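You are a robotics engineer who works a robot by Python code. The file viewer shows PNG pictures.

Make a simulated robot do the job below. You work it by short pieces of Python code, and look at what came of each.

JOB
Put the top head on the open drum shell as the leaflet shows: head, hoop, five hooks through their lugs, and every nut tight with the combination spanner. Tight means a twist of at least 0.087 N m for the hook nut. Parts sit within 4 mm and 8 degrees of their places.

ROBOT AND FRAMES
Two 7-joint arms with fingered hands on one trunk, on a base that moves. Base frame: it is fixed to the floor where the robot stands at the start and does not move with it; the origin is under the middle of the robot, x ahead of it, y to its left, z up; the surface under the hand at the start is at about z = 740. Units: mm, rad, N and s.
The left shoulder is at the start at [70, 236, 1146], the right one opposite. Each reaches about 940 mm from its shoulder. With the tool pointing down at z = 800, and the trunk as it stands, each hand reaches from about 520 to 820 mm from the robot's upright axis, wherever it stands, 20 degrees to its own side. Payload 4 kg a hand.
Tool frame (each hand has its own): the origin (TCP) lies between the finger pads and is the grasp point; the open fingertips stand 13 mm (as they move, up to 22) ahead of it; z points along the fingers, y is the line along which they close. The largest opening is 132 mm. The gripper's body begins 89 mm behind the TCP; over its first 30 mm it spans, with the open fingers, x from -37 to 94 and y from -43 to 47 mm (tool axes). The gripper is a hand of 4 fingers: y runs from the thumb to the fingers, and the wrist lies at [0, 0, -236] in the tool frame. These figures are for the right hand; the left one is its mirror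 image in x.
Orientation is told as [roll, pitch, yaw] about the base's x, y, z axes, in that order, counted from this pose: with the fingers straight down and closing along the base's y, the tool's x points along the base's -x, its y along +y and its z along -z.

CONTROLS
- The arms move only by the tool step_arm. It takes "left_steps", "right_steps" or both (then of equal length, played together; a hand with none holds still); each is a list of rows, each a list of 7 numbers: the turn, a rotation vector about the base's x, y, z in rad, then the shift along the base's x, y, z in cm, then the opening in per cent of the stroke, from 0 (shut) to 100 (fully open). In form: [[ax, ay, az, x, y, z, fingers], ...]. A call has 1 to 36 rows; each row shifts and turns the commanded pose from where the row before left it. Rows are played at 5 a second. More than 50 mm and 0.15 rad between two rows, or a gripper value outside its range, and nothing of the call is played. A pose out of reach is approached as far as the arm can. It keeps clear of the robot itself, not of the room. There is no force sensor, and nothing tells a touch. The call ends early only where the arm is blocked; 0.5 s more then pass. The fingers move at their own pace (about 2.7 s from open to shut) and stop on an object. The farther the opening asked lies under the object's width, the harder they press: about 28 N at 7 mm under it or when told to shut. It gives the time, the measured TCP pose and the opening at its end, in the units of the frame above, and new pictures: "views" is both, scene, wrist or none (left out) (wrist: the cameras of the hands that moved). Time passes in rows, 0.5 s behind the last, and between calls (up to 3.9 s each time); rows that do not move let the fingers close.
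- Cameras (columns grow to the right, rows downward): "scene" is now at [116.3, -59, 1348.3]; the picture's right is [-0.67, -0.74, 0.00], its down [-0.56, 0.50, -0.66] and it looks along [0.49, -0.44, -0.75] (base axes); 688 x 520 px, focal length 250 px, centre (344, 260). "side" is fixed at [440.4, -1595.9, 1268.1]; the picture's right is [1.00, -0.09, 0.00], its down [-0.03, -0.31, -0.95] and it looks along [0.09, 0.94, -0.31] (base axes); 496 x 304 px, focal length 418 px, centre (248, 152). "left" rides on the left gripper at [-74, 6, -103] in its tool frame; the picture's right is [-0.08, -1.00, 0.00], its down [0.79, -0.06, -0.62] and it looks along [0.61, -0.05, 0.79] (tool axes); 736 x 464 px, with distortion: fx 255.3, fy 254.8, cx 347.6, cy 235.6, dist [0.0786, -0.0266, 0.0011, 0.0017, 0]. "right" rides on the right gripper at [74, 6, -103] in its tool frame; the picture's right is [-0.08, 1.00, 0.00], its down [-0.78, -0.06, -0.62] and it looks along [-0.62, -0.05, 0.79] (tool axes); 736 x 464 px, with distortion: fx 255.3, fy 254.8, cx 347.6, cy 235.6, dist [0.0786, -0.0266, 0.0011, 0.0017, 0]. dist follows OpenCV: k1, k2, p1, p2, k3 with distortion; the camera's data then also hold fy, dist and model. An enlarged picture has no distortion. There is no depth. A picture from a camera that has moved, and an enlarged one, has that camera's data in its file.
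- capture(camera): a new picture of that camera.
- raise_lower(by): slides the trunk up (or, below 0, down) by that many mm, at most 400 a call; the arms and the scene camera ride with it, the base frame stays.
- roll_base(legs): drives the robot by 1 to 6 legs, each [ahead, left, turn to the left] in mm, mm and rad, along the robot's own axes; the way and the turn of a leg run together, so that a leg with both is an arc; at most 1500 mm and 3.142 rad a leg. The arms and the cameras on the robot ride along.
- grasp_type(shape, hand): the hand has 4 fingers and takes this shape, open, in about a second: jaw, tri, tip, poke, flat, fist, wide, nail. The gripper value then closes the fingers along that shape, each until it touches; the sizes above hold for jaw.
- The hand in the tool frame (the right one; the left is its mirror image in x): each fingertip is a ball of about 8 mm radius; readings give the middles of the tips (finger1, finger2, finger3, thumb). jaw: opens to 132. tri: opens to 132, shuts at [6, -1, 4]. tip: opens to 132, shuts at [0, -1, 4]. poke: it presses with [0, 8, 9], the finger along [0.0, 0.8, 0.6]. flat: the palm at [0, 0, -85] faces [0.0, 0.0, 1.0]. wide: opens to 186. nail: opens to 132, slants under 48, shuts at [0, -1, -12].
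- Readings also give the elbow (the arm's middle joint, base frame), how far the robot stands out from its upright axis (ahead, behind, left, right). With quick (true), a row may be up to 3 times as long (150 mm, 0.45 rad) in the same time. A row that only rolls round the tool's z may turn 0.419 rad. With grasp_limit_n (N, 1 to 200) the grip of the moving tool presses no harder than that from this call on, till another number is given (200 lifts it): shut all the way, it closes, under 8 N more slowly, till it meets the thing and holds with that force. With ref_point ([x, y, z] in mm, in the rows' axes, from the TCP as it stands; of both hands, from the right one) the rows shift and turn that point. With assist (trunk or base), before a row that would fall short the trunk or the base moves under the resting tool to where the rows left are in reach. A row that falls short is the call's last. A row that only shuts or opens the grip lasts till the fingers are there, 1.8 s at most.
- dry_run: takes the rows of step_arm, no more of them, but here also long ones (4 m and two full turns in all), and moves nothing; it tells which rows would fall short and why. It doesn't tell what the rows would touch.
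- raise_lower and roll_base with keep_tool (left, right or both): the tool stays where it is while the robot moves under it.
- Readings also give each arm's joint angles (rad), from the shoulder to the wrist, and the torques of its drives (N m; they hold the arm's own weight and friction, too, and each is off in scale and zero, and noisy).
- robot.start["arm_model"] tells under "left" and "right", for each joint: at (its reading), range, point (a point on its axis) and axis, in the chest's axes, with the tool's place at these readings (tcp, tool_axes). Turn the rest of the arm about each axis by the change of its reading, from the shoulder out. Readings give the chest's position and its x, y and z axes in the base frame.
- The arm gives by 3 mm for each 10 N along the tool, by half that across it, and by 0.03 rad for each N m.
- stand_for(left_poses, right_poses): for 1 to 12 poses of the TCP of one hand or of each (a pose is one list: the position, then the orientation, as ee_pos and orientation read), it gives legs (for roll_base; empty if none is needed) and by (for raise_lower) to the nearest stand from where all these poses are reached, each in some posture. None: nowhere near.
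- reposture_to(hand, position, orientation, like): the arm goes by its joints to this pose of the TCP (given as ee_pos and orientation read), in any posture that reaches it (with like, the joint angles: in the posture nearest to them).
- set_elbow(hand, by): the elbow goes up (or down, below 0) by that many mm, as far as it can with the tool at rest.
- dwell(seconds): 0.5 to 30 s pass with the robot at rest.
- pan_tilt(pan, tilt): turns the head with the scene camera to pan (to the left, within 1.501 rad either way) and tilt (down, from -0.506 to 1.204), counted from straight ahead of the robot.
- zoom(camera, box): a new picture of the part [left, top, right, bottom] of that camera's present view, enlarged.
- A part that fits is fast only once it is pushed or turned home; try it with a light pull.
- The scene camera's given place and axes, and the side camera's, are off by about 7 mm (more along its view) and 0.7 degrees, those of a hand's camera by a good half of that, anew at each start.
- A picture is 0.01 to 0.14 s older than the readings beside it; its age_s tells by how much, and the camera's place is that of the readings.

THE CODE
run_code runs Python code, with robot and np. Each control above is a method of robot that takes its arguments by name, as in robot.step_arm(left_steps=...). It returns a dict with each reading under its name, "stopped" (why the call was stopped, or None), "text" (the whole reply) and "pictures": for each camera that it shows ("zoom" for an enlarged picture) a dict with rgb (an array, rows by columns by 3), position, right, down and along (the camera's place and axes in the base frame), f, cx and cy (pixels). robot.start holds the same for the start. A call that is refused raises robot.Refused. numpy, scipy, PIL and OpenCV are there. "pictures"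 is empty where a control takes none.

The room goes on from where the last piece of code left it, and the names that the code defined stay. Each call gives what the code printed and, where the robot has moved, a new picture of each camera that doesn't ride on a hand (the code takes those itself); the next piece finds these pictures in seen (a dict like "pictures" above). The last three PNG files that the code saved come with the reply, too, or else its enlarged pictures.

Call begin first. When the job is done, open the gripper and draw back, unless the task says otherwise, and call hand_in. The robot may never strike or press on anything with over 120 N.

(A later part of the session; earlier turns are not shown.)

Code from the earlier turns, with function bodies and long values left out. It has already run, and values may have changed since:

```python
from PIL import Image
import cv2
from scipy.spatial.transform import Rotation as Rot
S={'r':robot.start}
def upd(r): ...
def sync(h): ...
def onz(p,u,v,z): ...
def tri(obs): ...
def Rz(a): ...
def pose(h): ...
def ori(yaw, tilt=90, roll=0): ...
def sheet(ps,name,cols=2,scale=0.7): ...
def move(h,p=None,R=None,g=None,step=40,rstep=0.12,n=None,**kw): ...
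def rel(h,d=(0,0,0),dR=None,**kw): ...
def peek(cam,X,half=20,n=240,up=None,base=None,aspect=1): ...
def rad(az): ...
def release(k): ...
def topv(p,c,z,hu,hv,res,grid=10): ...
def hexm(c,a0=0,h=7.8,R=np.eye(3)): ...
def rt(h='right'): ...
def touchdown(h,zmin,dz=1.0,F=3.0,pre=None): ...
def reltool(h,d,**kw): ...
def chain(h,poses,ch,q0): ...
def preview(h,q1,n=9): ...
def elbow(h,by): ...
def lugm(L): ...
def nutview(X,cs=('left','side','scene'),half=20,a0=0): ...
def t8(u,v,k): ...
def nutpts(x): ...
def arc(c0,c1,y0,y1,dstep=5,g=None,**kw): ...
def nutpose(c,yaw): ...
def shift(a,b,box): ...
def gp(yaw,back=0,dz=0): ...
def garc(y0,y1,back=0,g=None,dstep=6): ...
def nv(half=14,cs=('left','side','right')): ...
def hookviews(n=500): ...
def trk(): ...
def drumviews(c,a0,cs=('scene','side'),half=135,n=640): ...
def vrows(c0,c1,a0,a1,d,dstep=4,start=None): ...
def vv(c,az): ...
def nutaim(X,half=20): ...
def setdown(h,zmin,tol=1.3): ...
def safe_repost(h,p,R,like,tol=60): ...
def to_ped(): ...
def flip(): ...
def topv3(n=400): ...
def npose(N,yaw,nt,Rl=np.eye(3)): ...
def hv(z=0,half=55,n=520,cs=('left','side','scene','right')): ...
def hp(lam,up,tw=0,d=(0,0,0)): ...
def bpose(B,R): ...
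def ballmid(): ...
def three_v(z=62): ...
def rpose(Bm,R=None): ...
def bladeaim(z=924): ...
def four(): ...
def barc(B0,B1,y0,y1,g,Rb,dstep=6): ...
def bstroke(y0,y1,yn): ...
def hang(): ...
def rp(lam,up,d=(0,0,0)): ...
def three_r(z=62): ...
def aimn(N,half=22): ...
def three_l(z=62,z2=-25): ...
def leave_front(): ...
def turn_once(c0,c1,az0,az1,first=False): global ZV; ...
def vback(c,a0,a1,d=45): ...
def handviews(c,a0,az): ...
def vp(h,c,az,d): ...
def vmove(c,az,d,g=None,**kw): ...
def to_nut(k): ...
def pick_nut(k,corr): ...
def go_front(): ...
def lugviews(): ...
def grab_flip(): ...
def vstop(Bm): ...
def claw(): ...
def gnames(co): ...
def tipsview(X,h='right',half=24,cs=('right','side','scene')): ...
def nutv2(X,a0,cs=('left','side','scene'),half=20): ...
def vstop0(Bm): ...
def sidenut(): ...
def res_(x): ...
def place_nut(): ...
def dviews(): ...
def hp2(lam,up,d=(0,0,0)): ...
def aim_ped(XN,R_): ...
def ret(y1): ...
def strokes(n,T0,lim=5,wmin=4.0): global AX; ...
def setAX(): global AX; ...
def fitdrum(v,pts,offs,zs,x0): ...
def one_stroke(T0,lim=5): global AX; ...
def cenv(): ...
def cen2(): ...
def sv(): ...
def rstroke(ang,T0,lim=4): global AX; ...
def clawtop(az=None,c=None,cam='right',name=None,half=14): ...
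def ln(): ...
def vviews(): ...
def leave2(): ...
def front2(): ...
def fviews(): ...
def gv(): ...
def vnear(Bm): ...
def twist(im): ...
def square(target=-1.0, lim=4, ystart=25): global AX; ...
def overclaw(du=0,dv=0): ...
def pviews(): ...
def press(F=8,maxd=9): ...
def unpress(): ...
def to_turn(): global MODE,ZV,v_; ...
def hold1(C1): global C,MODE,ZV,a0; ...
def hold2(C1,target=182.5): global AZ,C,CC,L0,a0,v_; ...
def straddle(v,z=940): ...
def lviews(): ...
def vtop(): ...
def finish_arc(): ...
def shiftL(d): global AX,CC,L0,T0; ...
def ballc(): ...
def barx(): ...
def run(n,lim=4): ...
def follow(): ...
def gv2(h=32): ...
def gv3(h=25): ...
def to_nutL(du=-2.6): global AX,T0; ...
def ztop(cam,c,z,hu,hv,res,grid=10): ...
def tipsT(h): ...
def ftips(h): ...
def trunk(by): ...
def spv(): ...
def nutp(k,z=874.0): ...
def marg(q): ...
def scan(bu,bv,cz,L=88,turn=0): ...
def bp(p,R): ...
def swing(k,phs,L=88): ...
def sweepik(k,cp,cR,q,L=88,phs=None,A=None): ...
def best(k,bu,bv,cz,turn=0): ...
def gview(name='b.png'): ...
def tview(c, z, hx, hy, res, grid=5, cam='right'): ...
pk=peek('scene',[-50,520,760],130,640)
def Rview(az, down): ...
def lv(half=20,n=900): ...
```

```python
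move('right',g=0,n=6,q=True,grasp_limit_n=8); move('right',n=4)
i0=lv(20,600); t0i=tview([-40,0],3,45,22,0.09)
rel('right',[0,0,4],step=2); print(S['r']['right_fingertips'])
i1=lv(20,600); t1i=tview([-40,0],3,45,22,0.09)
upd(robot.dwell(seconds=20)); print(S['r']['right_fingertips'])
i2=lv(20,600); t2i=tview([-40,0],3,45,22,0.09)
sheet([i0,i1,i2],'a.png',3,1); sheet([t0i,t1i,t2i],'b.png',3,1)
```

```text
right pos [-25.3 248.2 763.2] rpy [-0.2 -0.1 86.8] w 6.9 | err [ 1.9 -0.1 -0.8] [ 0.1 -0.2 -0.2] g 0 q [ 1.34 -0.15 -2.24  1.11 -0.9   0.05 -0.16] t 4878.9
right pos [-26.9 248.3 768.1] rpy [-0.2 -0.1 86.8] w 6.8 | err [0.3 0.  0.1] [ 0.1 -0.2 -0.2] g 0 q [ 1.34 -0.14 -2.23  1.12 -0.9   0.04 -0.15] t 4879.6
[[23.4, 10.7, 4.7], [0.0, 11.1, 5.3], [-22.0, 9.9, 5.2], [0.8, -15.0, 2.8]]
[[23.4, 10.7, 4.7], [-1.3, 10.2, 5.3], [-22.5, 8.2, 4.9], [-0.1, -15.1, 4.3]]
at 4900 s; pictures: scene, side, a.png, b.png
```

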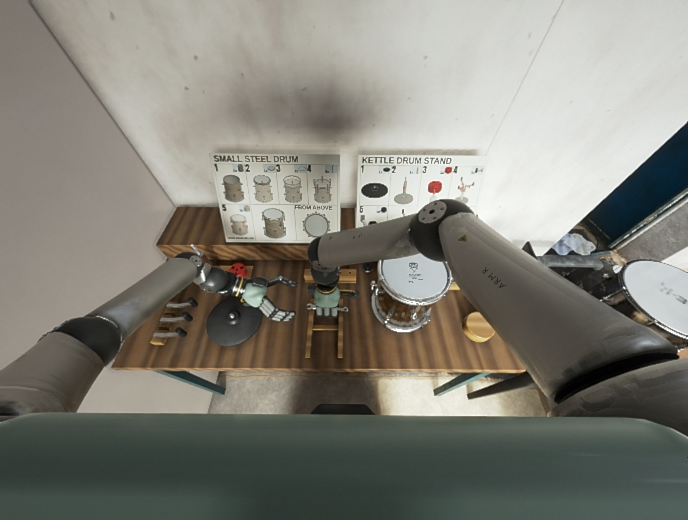

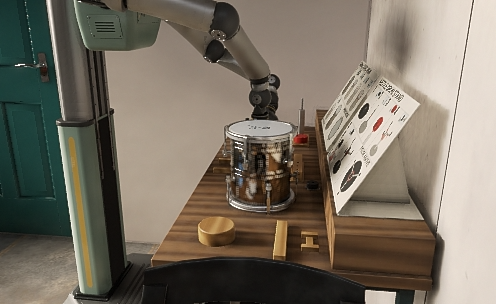

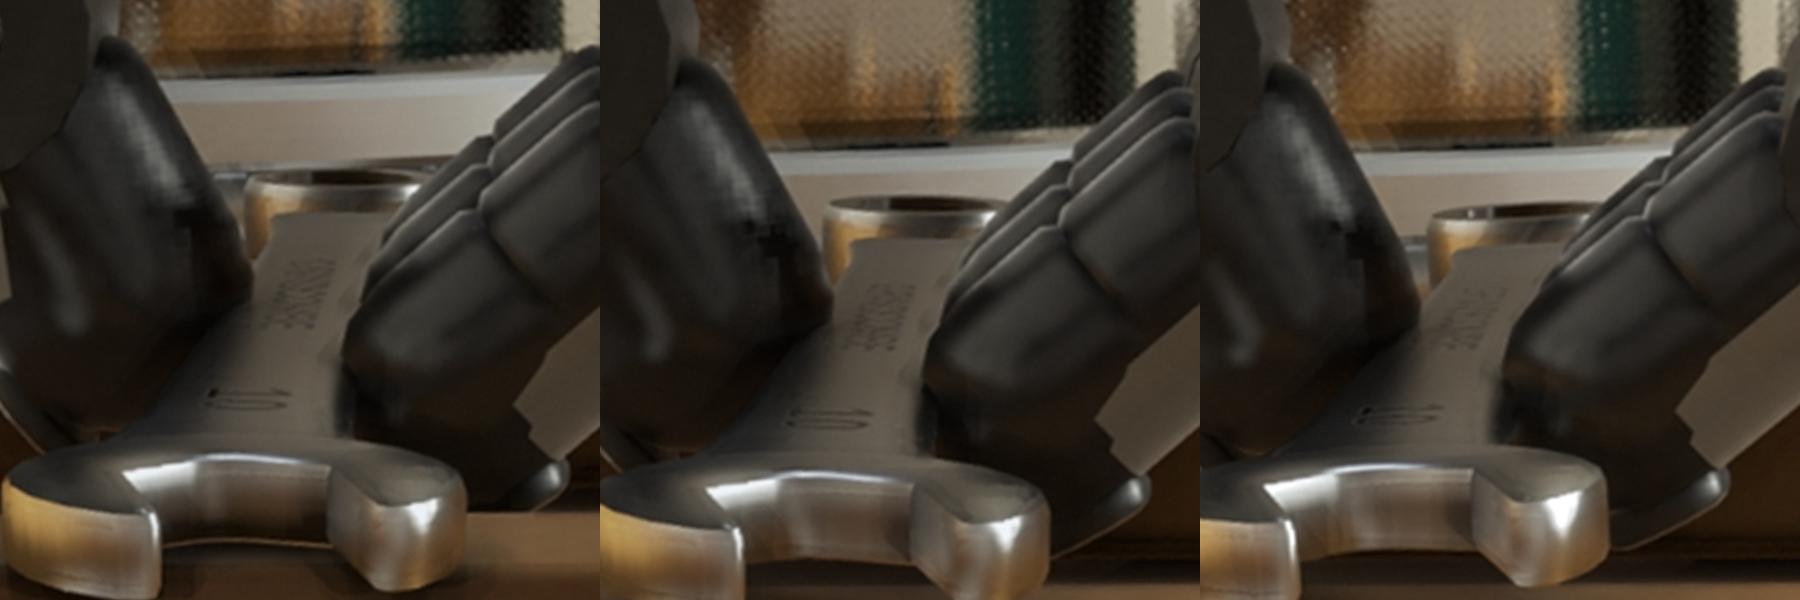

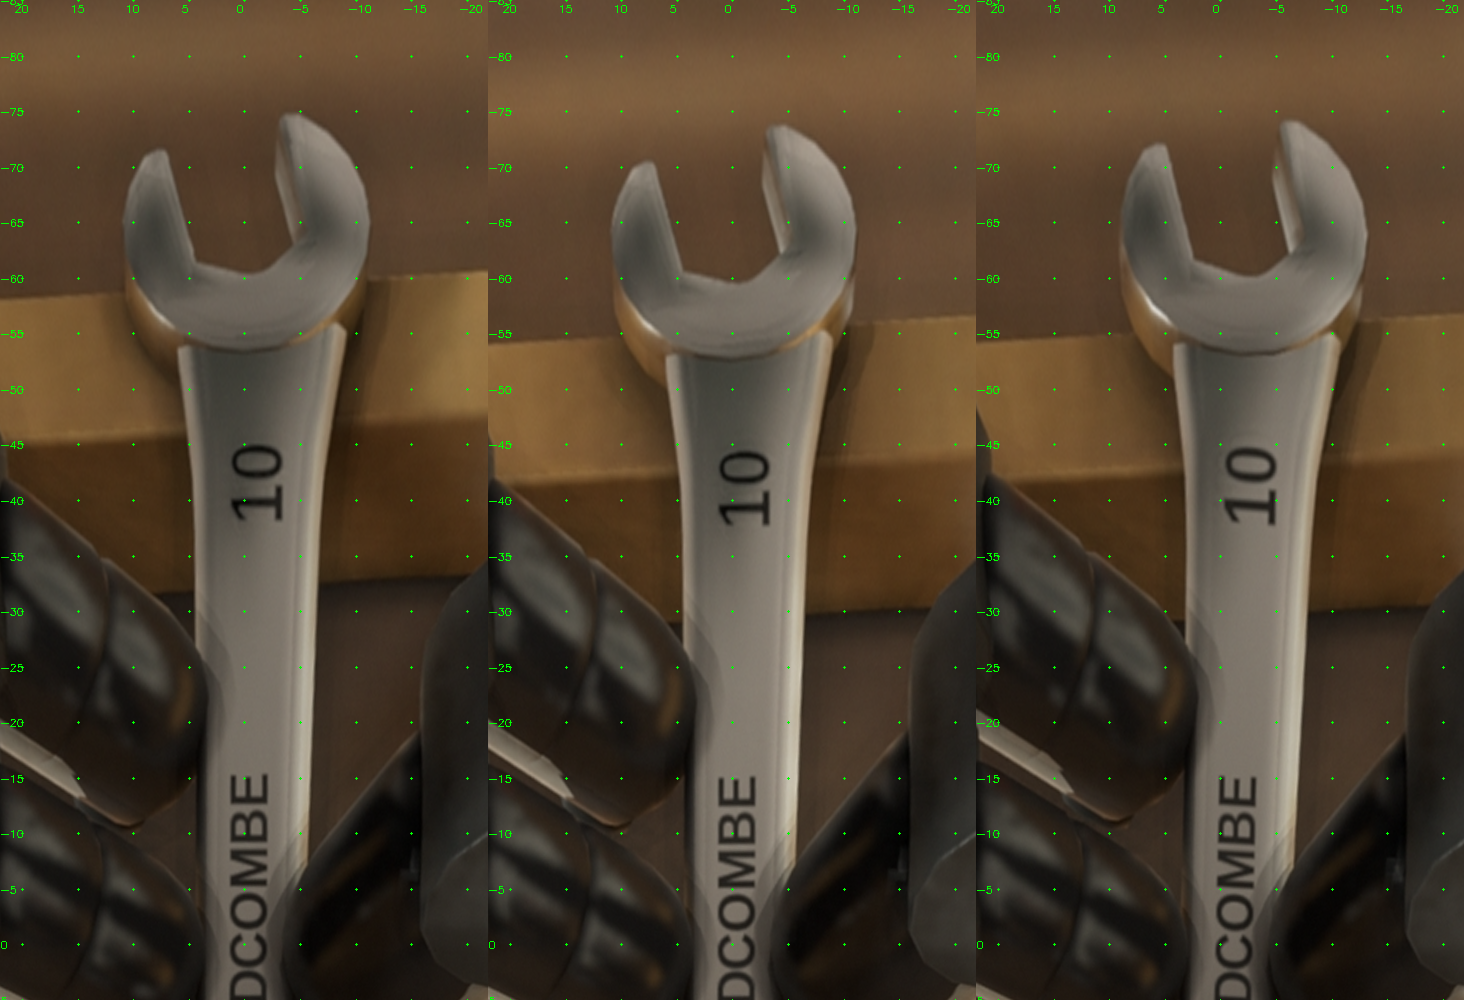

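```python
A1=[];B1=[]
for i in range(3):
    upd(robot.dwell(seconds=20)); print(S['r']['right_fingertips'],S['r']['right_grip_width'])
    A1.append(peek('left',[-26,290,762],20,600)); B1.append(tview([-40,0],3,45,22,0.09))
sheet(A1,'a.png',3,1); sheet(B1,'b.png',3,1)
```

```text
[[22.8, 9.8, 4.4], [-1.3, 10.2, 5.3], [-22.5, 8.2, 4.9], [-0.1, -15.1, 4.3]] 7.3
[[22.8, 9.8, 4.4], [-1.3, 10.2, 5.3], [-22.5, 8.2, 4.9], [-0.1, -15.1, 4.3]] 7.3
[[22.8, 9.8, 4.4], [-1.3, 10.2, 5.3], [-22.5, 8.2, 4.9], [0.2, -11.7, 2.5]] 6.0
at 4960 s; pictures: scene, side, a.png, b.png
```

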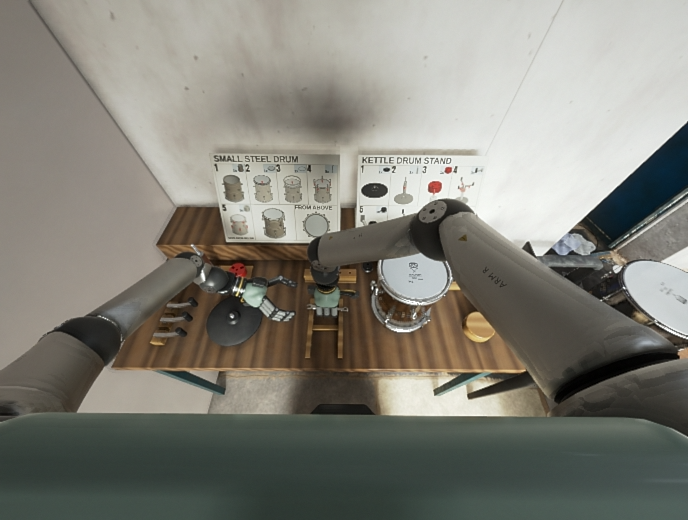

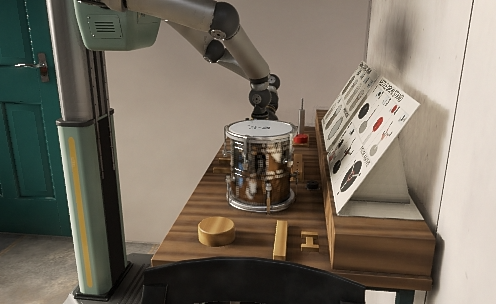

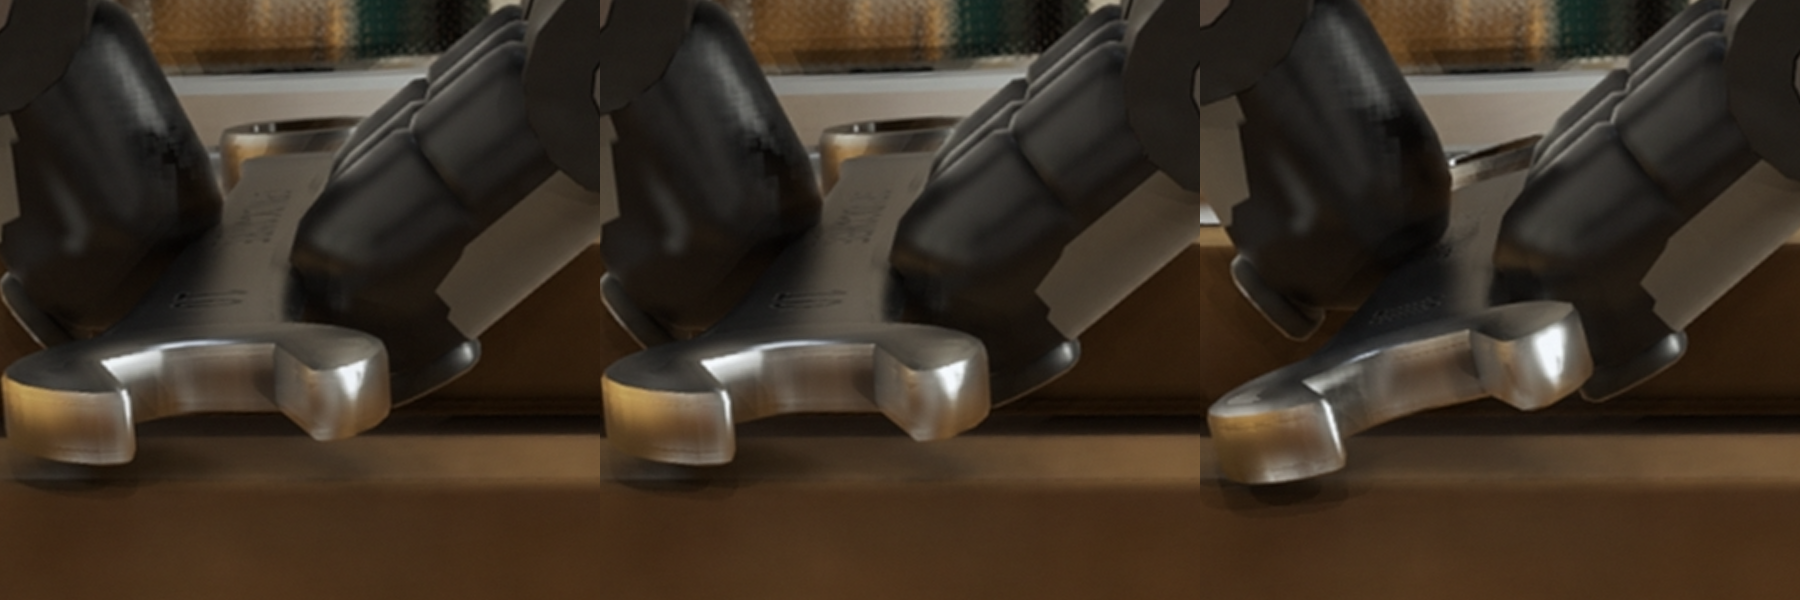

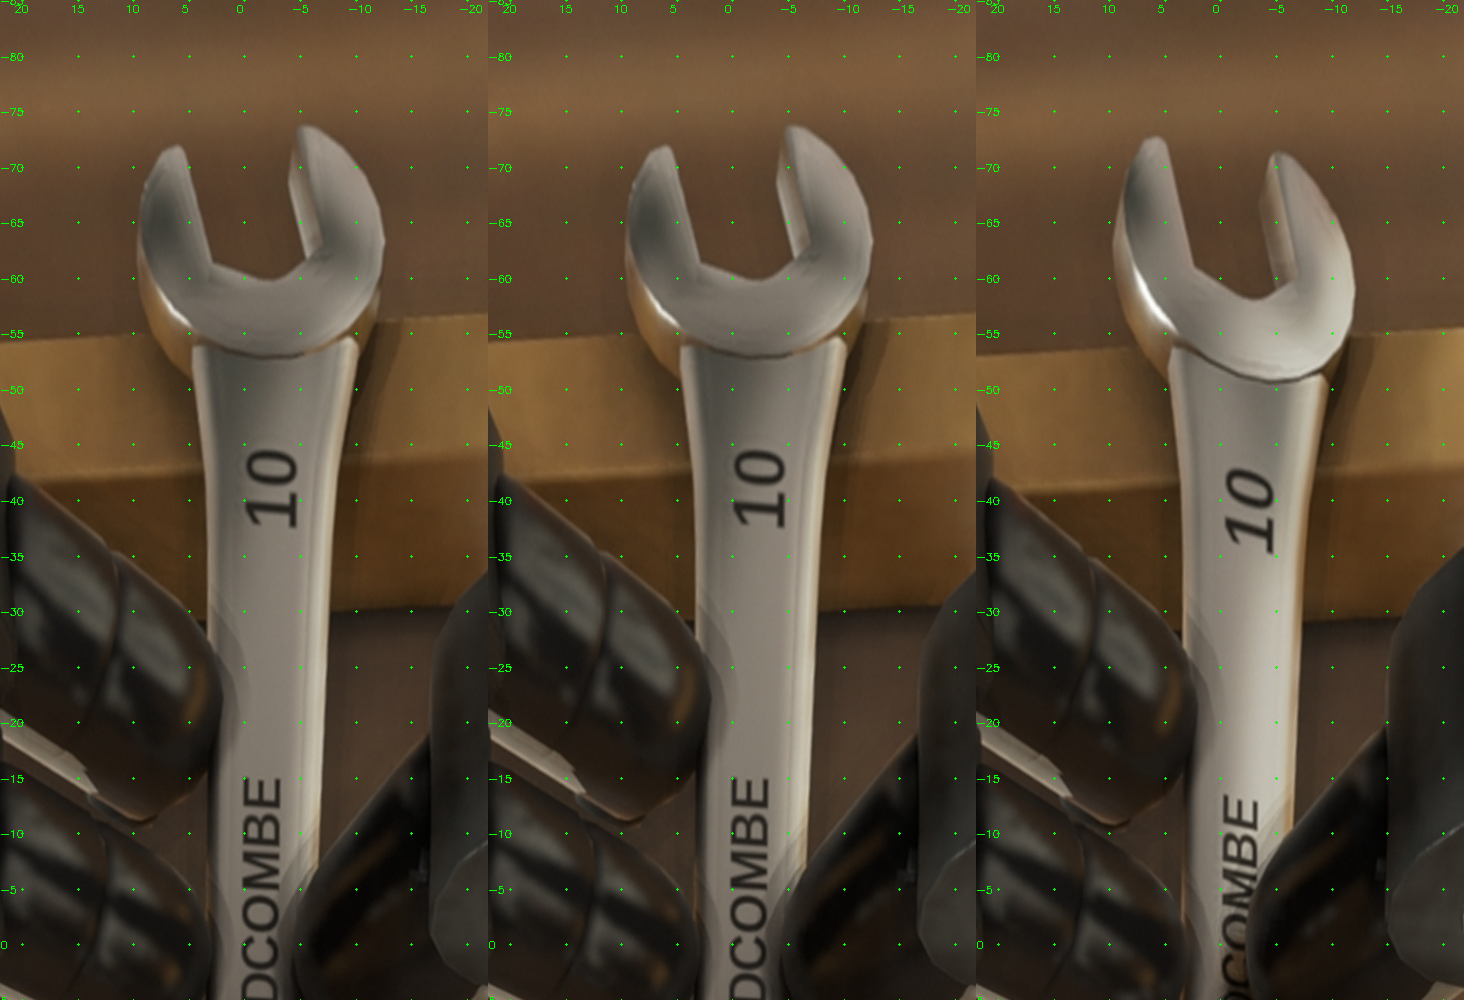

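```python
rel('right',[0,0,-2],g=7,n=3,q=True); rel('right',[0,0,-2],g=13,n=3,q=True); move('right',n=2,q=True)
R5=ori(87,90,0); ax_=R5[:,0]
# roll about the shank so that the thumb (-y) goes down
for sgn in (1,-1):
    Rt=Rot.from_rotvec(ax_*np.radians(5*sgn)).as_matrix()@R5
    if (Rt@[0,-1,0])[2]<0: REDGE=Rt
move('right',[-27.2+0.4,248.3,763.4],REDGE,n=4)
print(ftips('right').round(1))
sheet([lv(),cv2.resize(tview([0,0],3,35,35,0.08),(900,900))],'a.png',2,1)
```

```text
right pos [-25.5 250.5 762.3] rpy [ 4.8 -0.2 86.8] w 17.6 | err [ 1.3  2.2 -1.1] [ 0.2 -0.2 -0.2] g 13 q [ 1.3  -0.18 -2.21  0.96 -0.95  0.16 -0.26] t 4963.4
[[-43.6 228.2 757.9]
 [-41.4 251.1 759.1]
 [-40.2 274.2 759.2]
 [ -7.2 248.9 757.5]]
at 4963 s; pictures: scene, side, a.png
```

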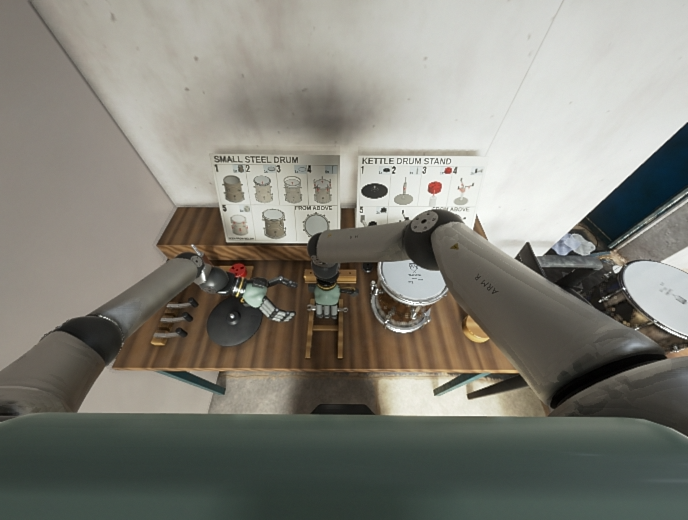

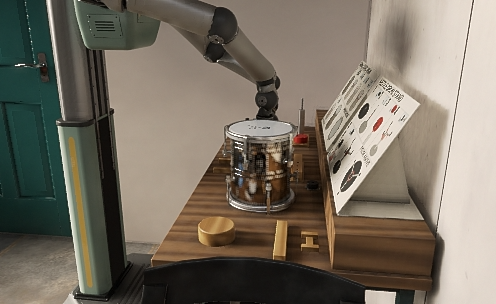

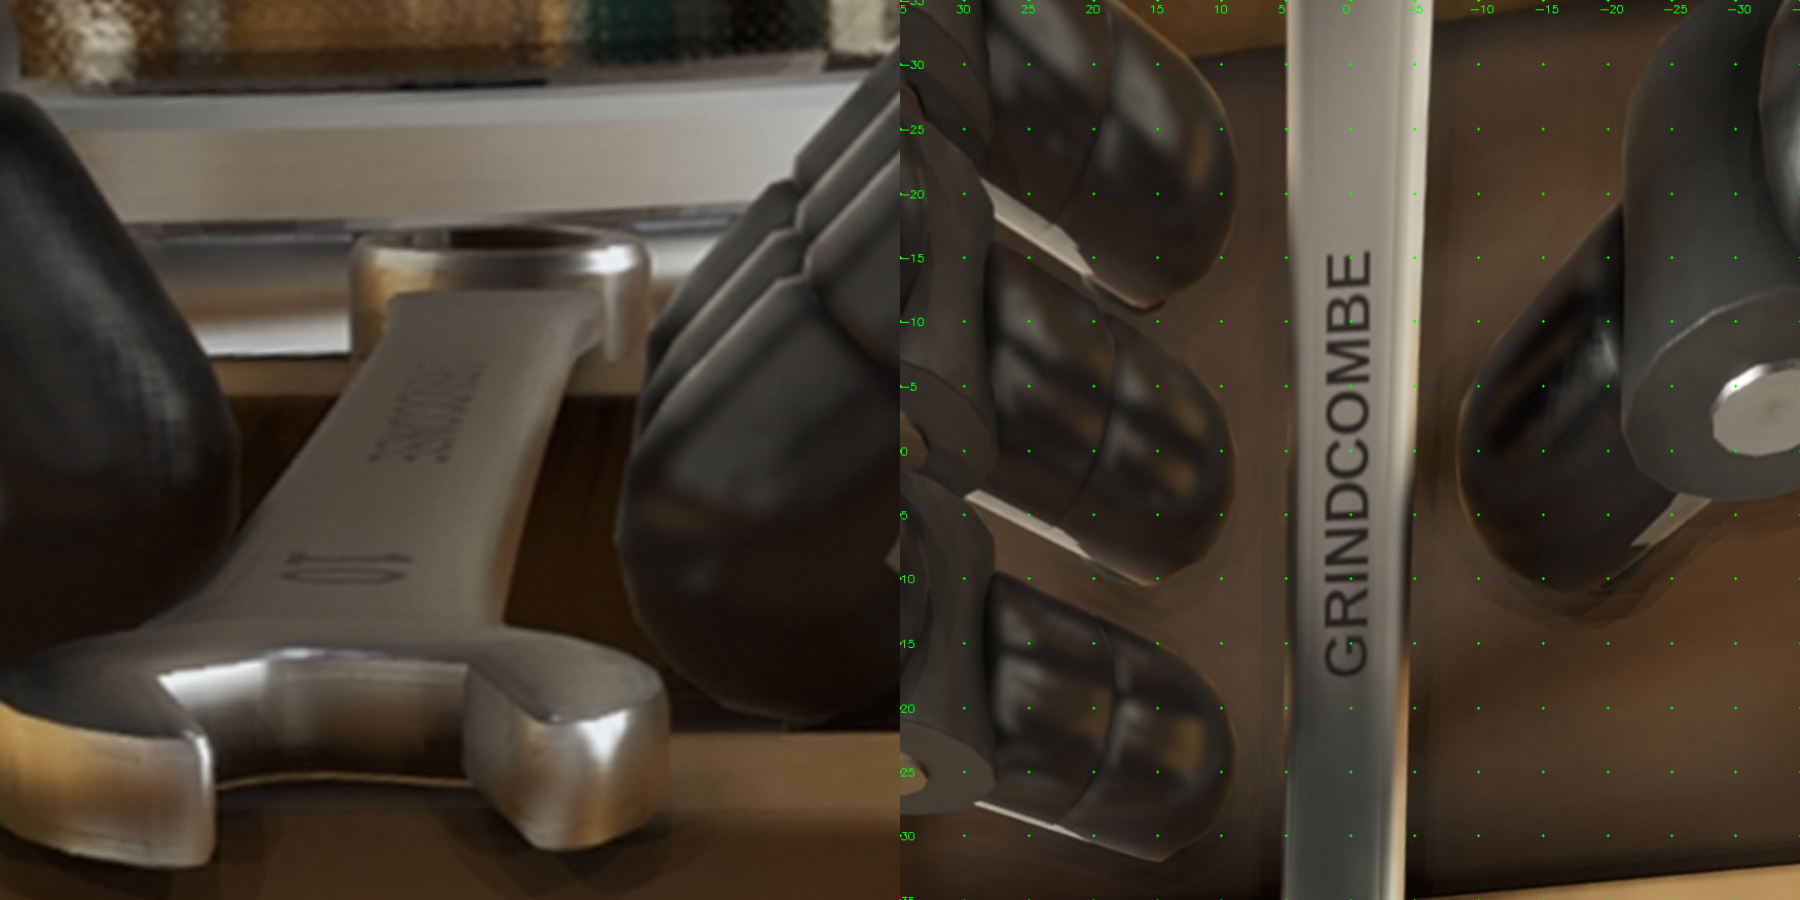

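```python
rel('right',[-0.8,0,0.3],n=1,q=True)
move('right',g=0,n=6,q=True,grasp_limit_n=8); move('right',n=4,q=True)
rel('right',[0,0,3.5],step=2); A1=[];B1=[]
for i in range(4):
    if i: upd(robot.dwell(seconds=30))
    print(S['r']['right_fingertips'],S['r']['right_grip_width'])
    A1.append(peek('left',[-26,290,762],20,480)); B1.append(tview([-40,0],3,45,22,0.1))
sheet(A1,'a.png',4,1); sheet(B1,'b.png',4,1)
```

```text
right pos [-26.8 250.2 765.2] rpy [ 4.7 -0.2 86.8] w 7.8 | err [ 0.8  1.9 -2. ] [ 0.2 -0.3 -0.2] g 0 q [ 1.3  -0.16 -2.2   0.99 -0.96  0.15 -0.25] t 4967.2
[[22.7, 9.3, 4.7], [0.2, 9.8, 4.4], [-22.9, 10.7, 4.7], [0.4, -14.3, 3.1]] 7.8
[[23.2, 9.1, 4.6], [0.1, 9.8, 4.3], [-22.9, 10.7, 4.7], [0.0, -15.6, 3.9]] 7.7
[[23.2, 9.1, 4.6], [-0.1, 8.9, 5.4], [-22.9, 10.7, 4.7], [-0.8, -14.5, 4.8]] 6.5
[[23.2, 9.1, 4.6], [-0.2, 10.0, 5.7], [-22.9, 10.7, 4.7], [0.0, -14.4, 2.8]] 6.9
at 5057 s; pictures: scene, side, a.png, b.png
```

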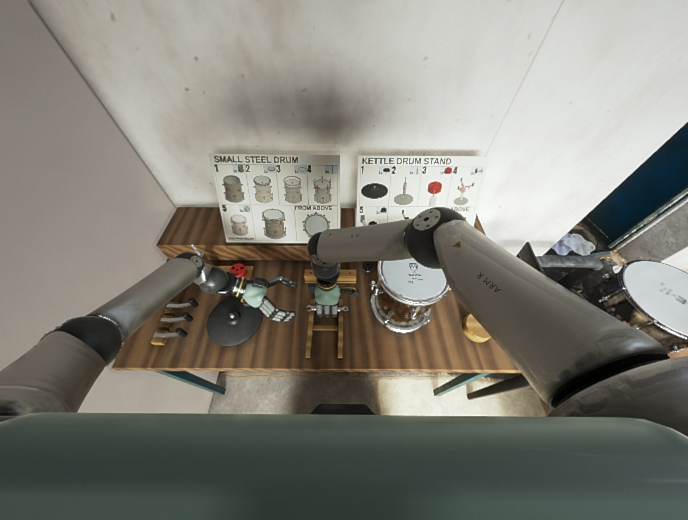

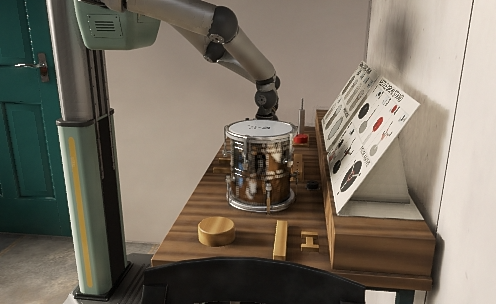

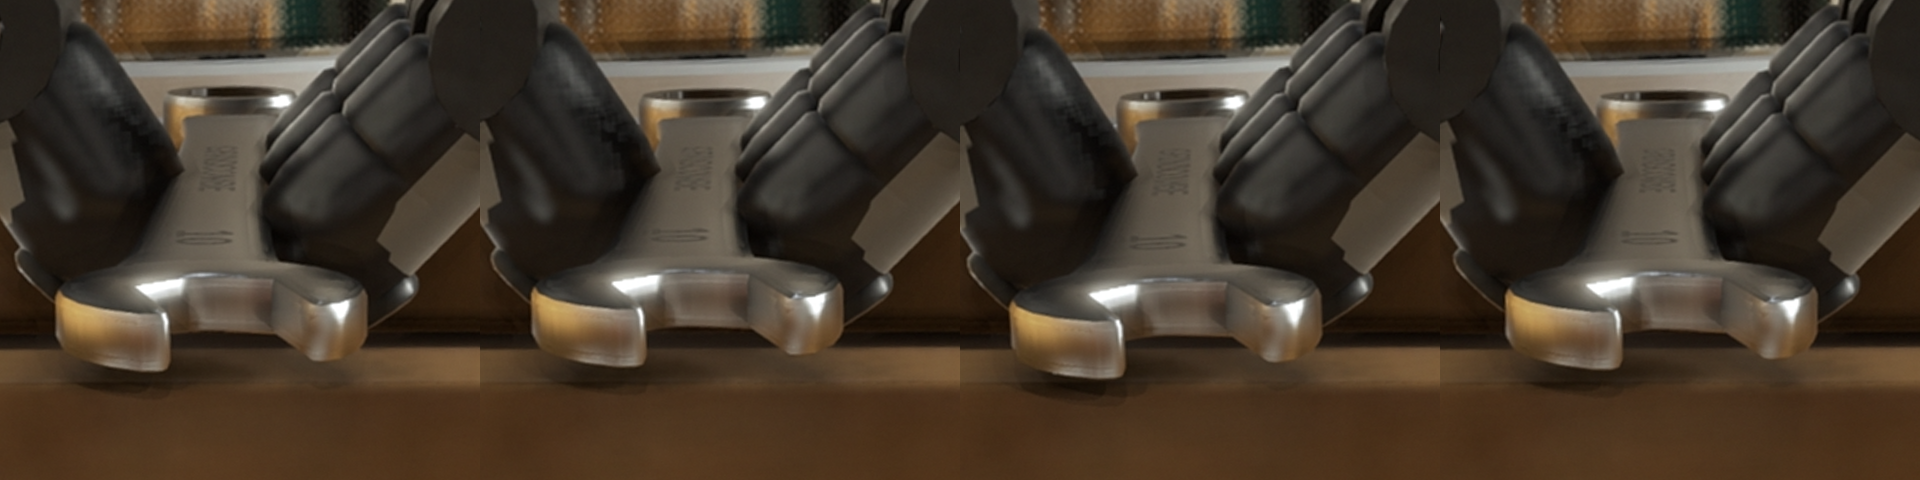

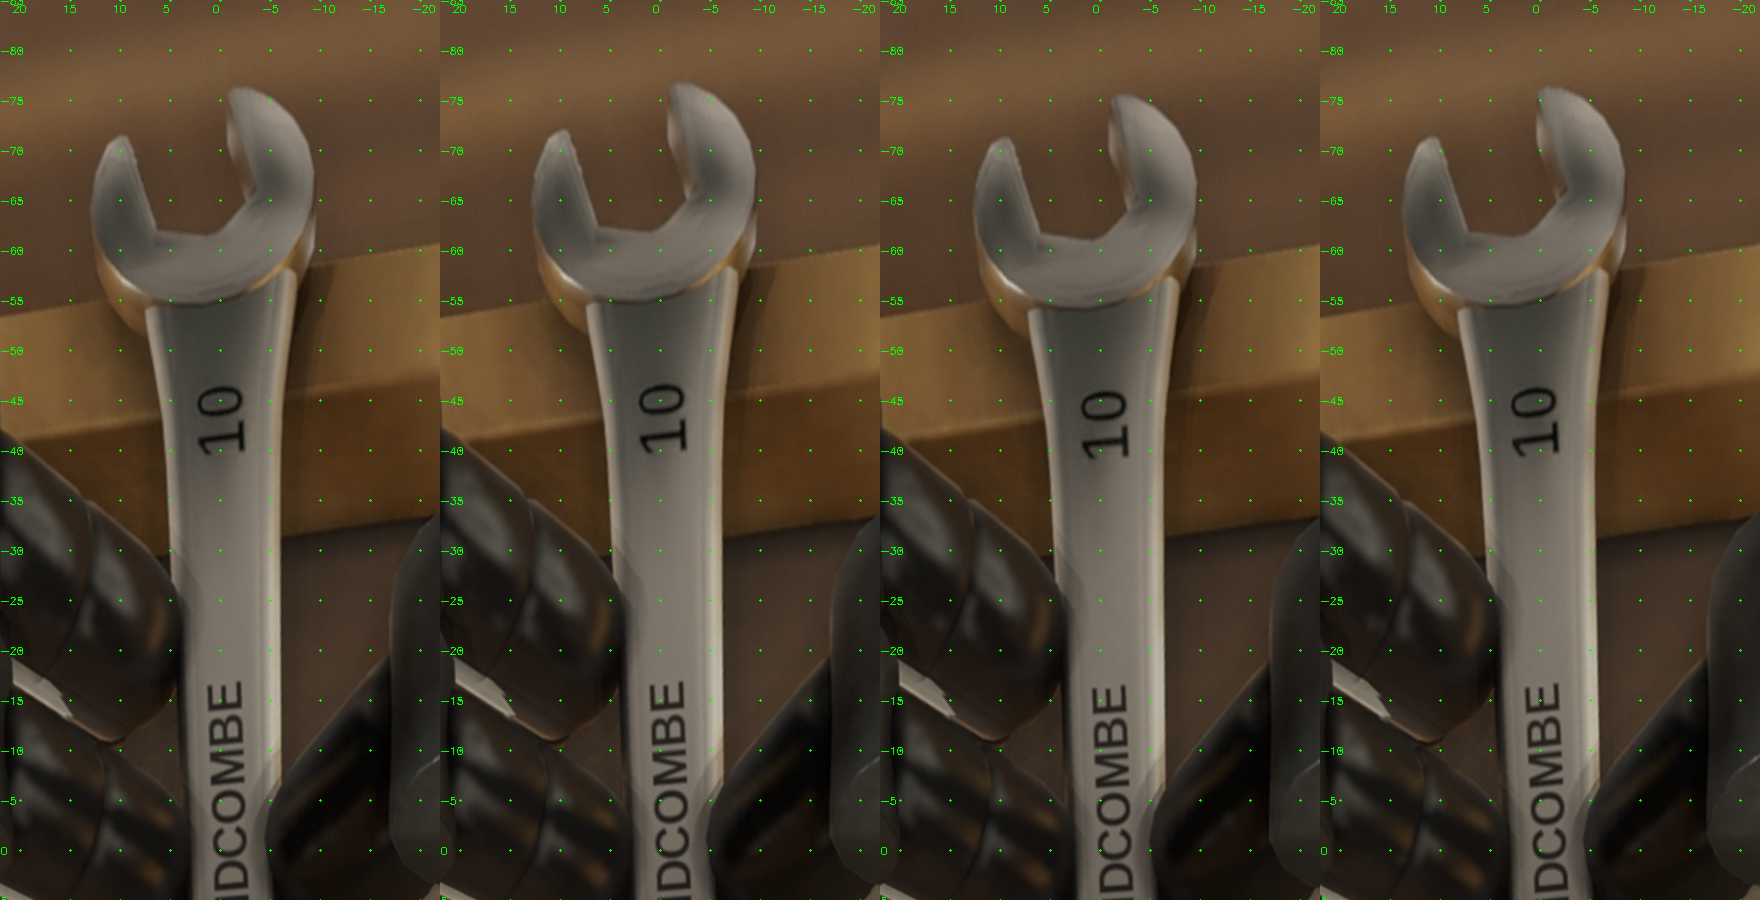

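```python
A1=[];B1=[]
def snap():
    print(S['r']['right_fingertips'],S['r']['right_grip_width'])
    A1.append(peek('left',[-26,290,762],20,480)); B1.append(tview([-40,0],3,45,22,0.1))
move('right',n=6,q=True,grasp_limit_n=12); snap()
move('right',n=6,q=True,grasp_limit_n=16); snap()
upd(robot.dwell(seconds=30)); snap(); upd(robot.dwell(seconds=30)); snap()
sheet(A1,'a.png',4,1); sheet(B1,'b.png',4,1)
```

```text
[[23.2, 9.1, 4.6], [0.0, 8.5, 5.0], [-23.5, 9.7, 6.0], [0.0, -14.4, 2.8]] 6.8
[[23.2, 9.1, 4.6], [-0.8, 8.6, 5.6], [-23.6, 10.4, 4.9], [0.0, -14.4, 2.8]] 6.5
[[23.2, 9.1, 4.6], [0.0, 9.2, 5.4], [-23.6, 10.4, 4.9], [0.0, -14.4, 2.8]] 7.2
[[23.2, 9.1, 4.6], [0.0, 9.2, 5.4], [-23.6, 10.4, 4.9], [0.0, -14.4, 2.8]] 6.9
at 5120 s; pictures: scene, side, a.png, b.png
```

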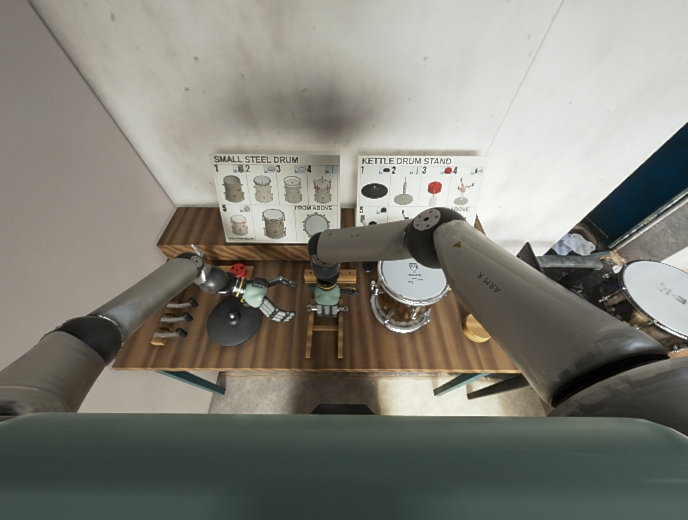

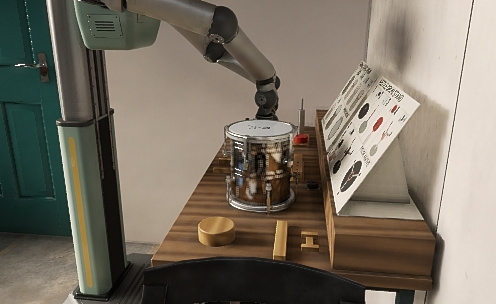

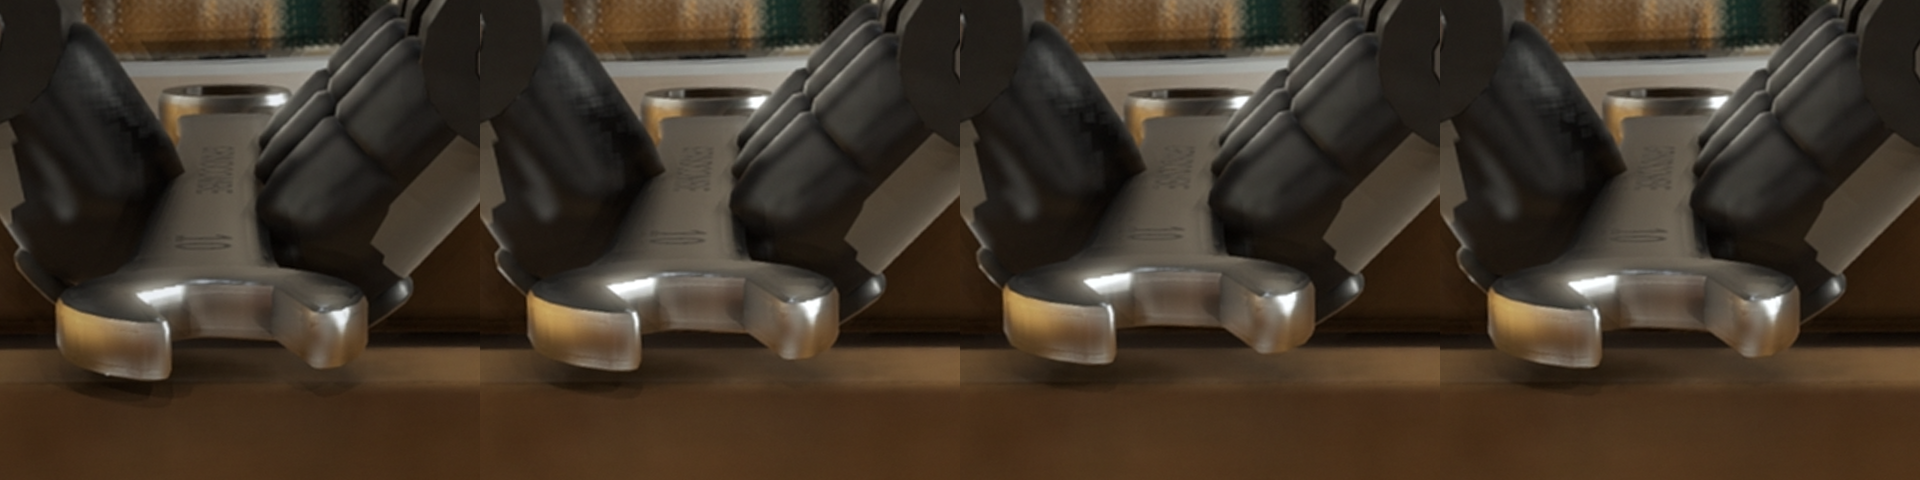

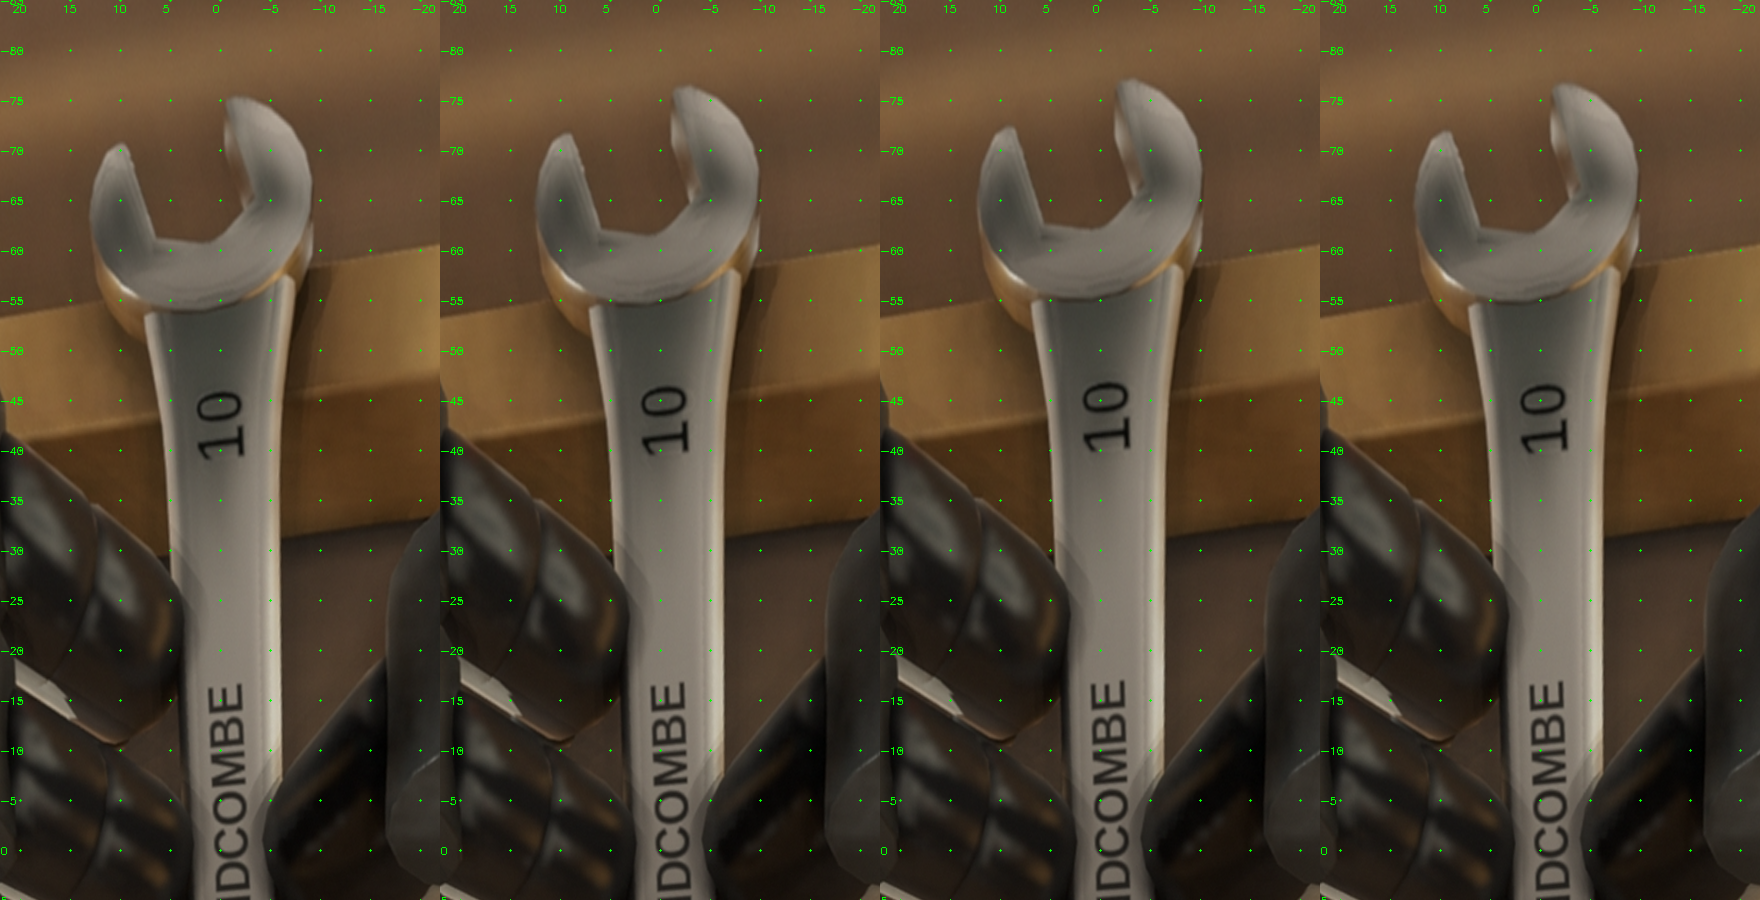

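```python
rel('right',[0,0,10],step=5)
DR=ori(87,90,0).T@REDGE
def lev():
    p_,R_=pose('right'); Rl=R_@DR.T; x_=-Rl[:,0]; yw=np.degrees(np.arctan2(x_[1],x_[0])); return p_,yw
p_,yw=lev(); print(p_,yw)
J0=p_+rad(yw)*67+[0,0,-3]
ja=peek('right',J0,15,900); jb=peek('left',J0,15,900)
sheet([ja,jb],'a.png',2,1)
```

```text
right pos [-25.4 248.8 776. ] rpy [ 4.7 -0.2 86.8] w 6.9 | err [ 2.2  0.5 -1.2] [ 0.2 -0.3 -0.2] g 0 q [ 1.33 -0.15 -2.18  1.03 -0.97  0.14 -0.24] t 5120.5
[-25.368 248.765 776.   ] 86.77445807256318
at 5121 s; pictures: scene, side, a.png
```

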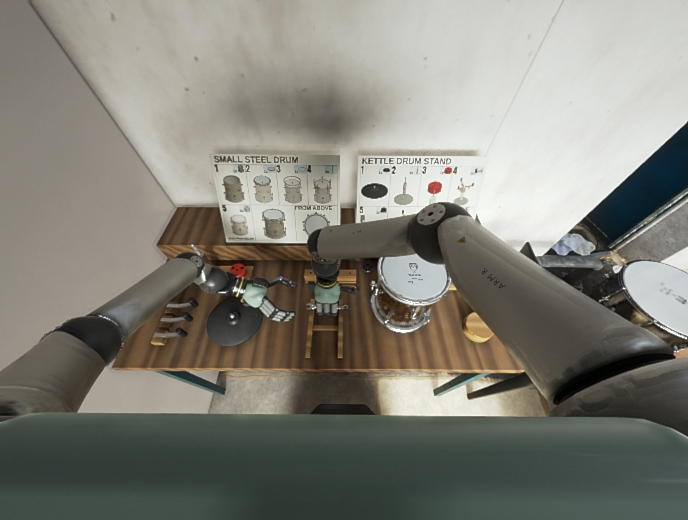

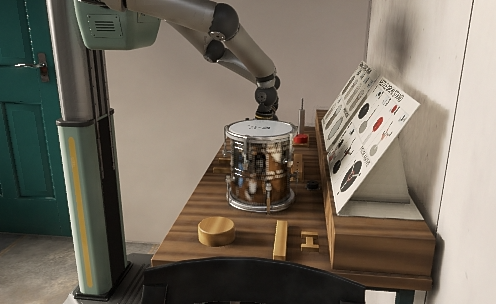

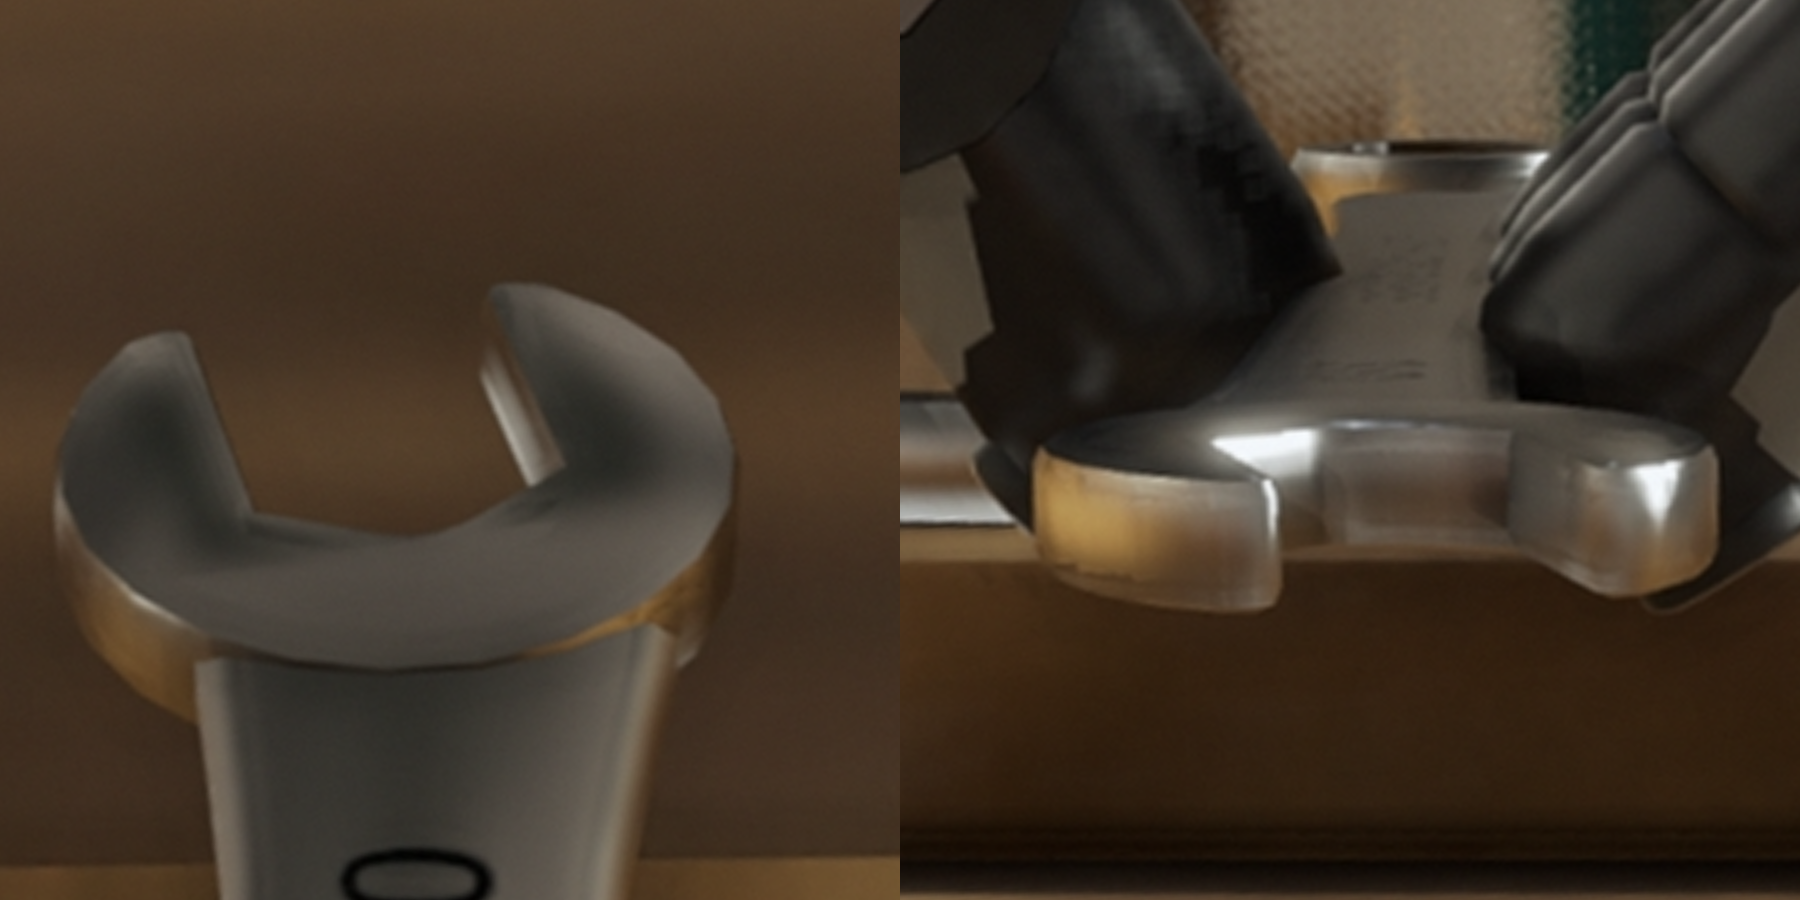

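```python
prs=[((497,288),(372,483)),((185,335),(707,465)),((566,467),(315,441)),((250,513),(608,433))]
for a_,b_ in prs:
    X_,e_=tri([(ja,*a_),(jb,*b_)]); print((Rz(-yw)@(X_-p_)).round(2),e_.round(2))
for dz in (-2,-2.5,-3):
    P4=np.array([Rz(-yw)@(onz(ja,*a_,p_[2]+dz)-p_) for a_,_ in prs]); d_=(P4[0]-P4[2])+(P4[1]-P4[3]); an=np.degrees(np.arctan2(d_[1],d_[0]))
    print(dz,P4[:,:2].round(2).tolist(),'dir %.1f'%an,'gap',((P4[1]-P4[0])@rad(an+90)).round(2),((P4[3]-P4[2])@rad(an+90)).round(2),'len',np.linalg.norm(P4[0]-P4[2]).round(2))
Image.fromarray(ztop('right',J0[:2],p_[2]-2.5,15,15,0.035,grid=2)).save('a.png')
```

```text
[76.51 -1.53 -2.96] [0.31 0.31]
[72.75  9.   -2.71] [0.33 0.33]
[66.1  -4.24 -2.88] [0.34 0.34]
[62.96  5.75 -2.83] [0.61 0.61]
-2 [[75.07, -1.27], [71.78, 9.23], [64.86, -3.93], [61.89, 6.25]] dir 15.6 gap 10.99 10.61 len 10.56
-2.5 [[75.79, -1.25], [72.49, 9.3], [65.53, -3.92], [62.55, 6.31]] dir 15.6 gap 11.05 10.66 len 10.61
-3 [[76.52, -1.22], [73.2, 9.38], [66.2, -3.91], [63.2, 6.38]] dir 15.6 gap 11.1 10.71 len 10.66
at 5121 s; pictures: a.png
```

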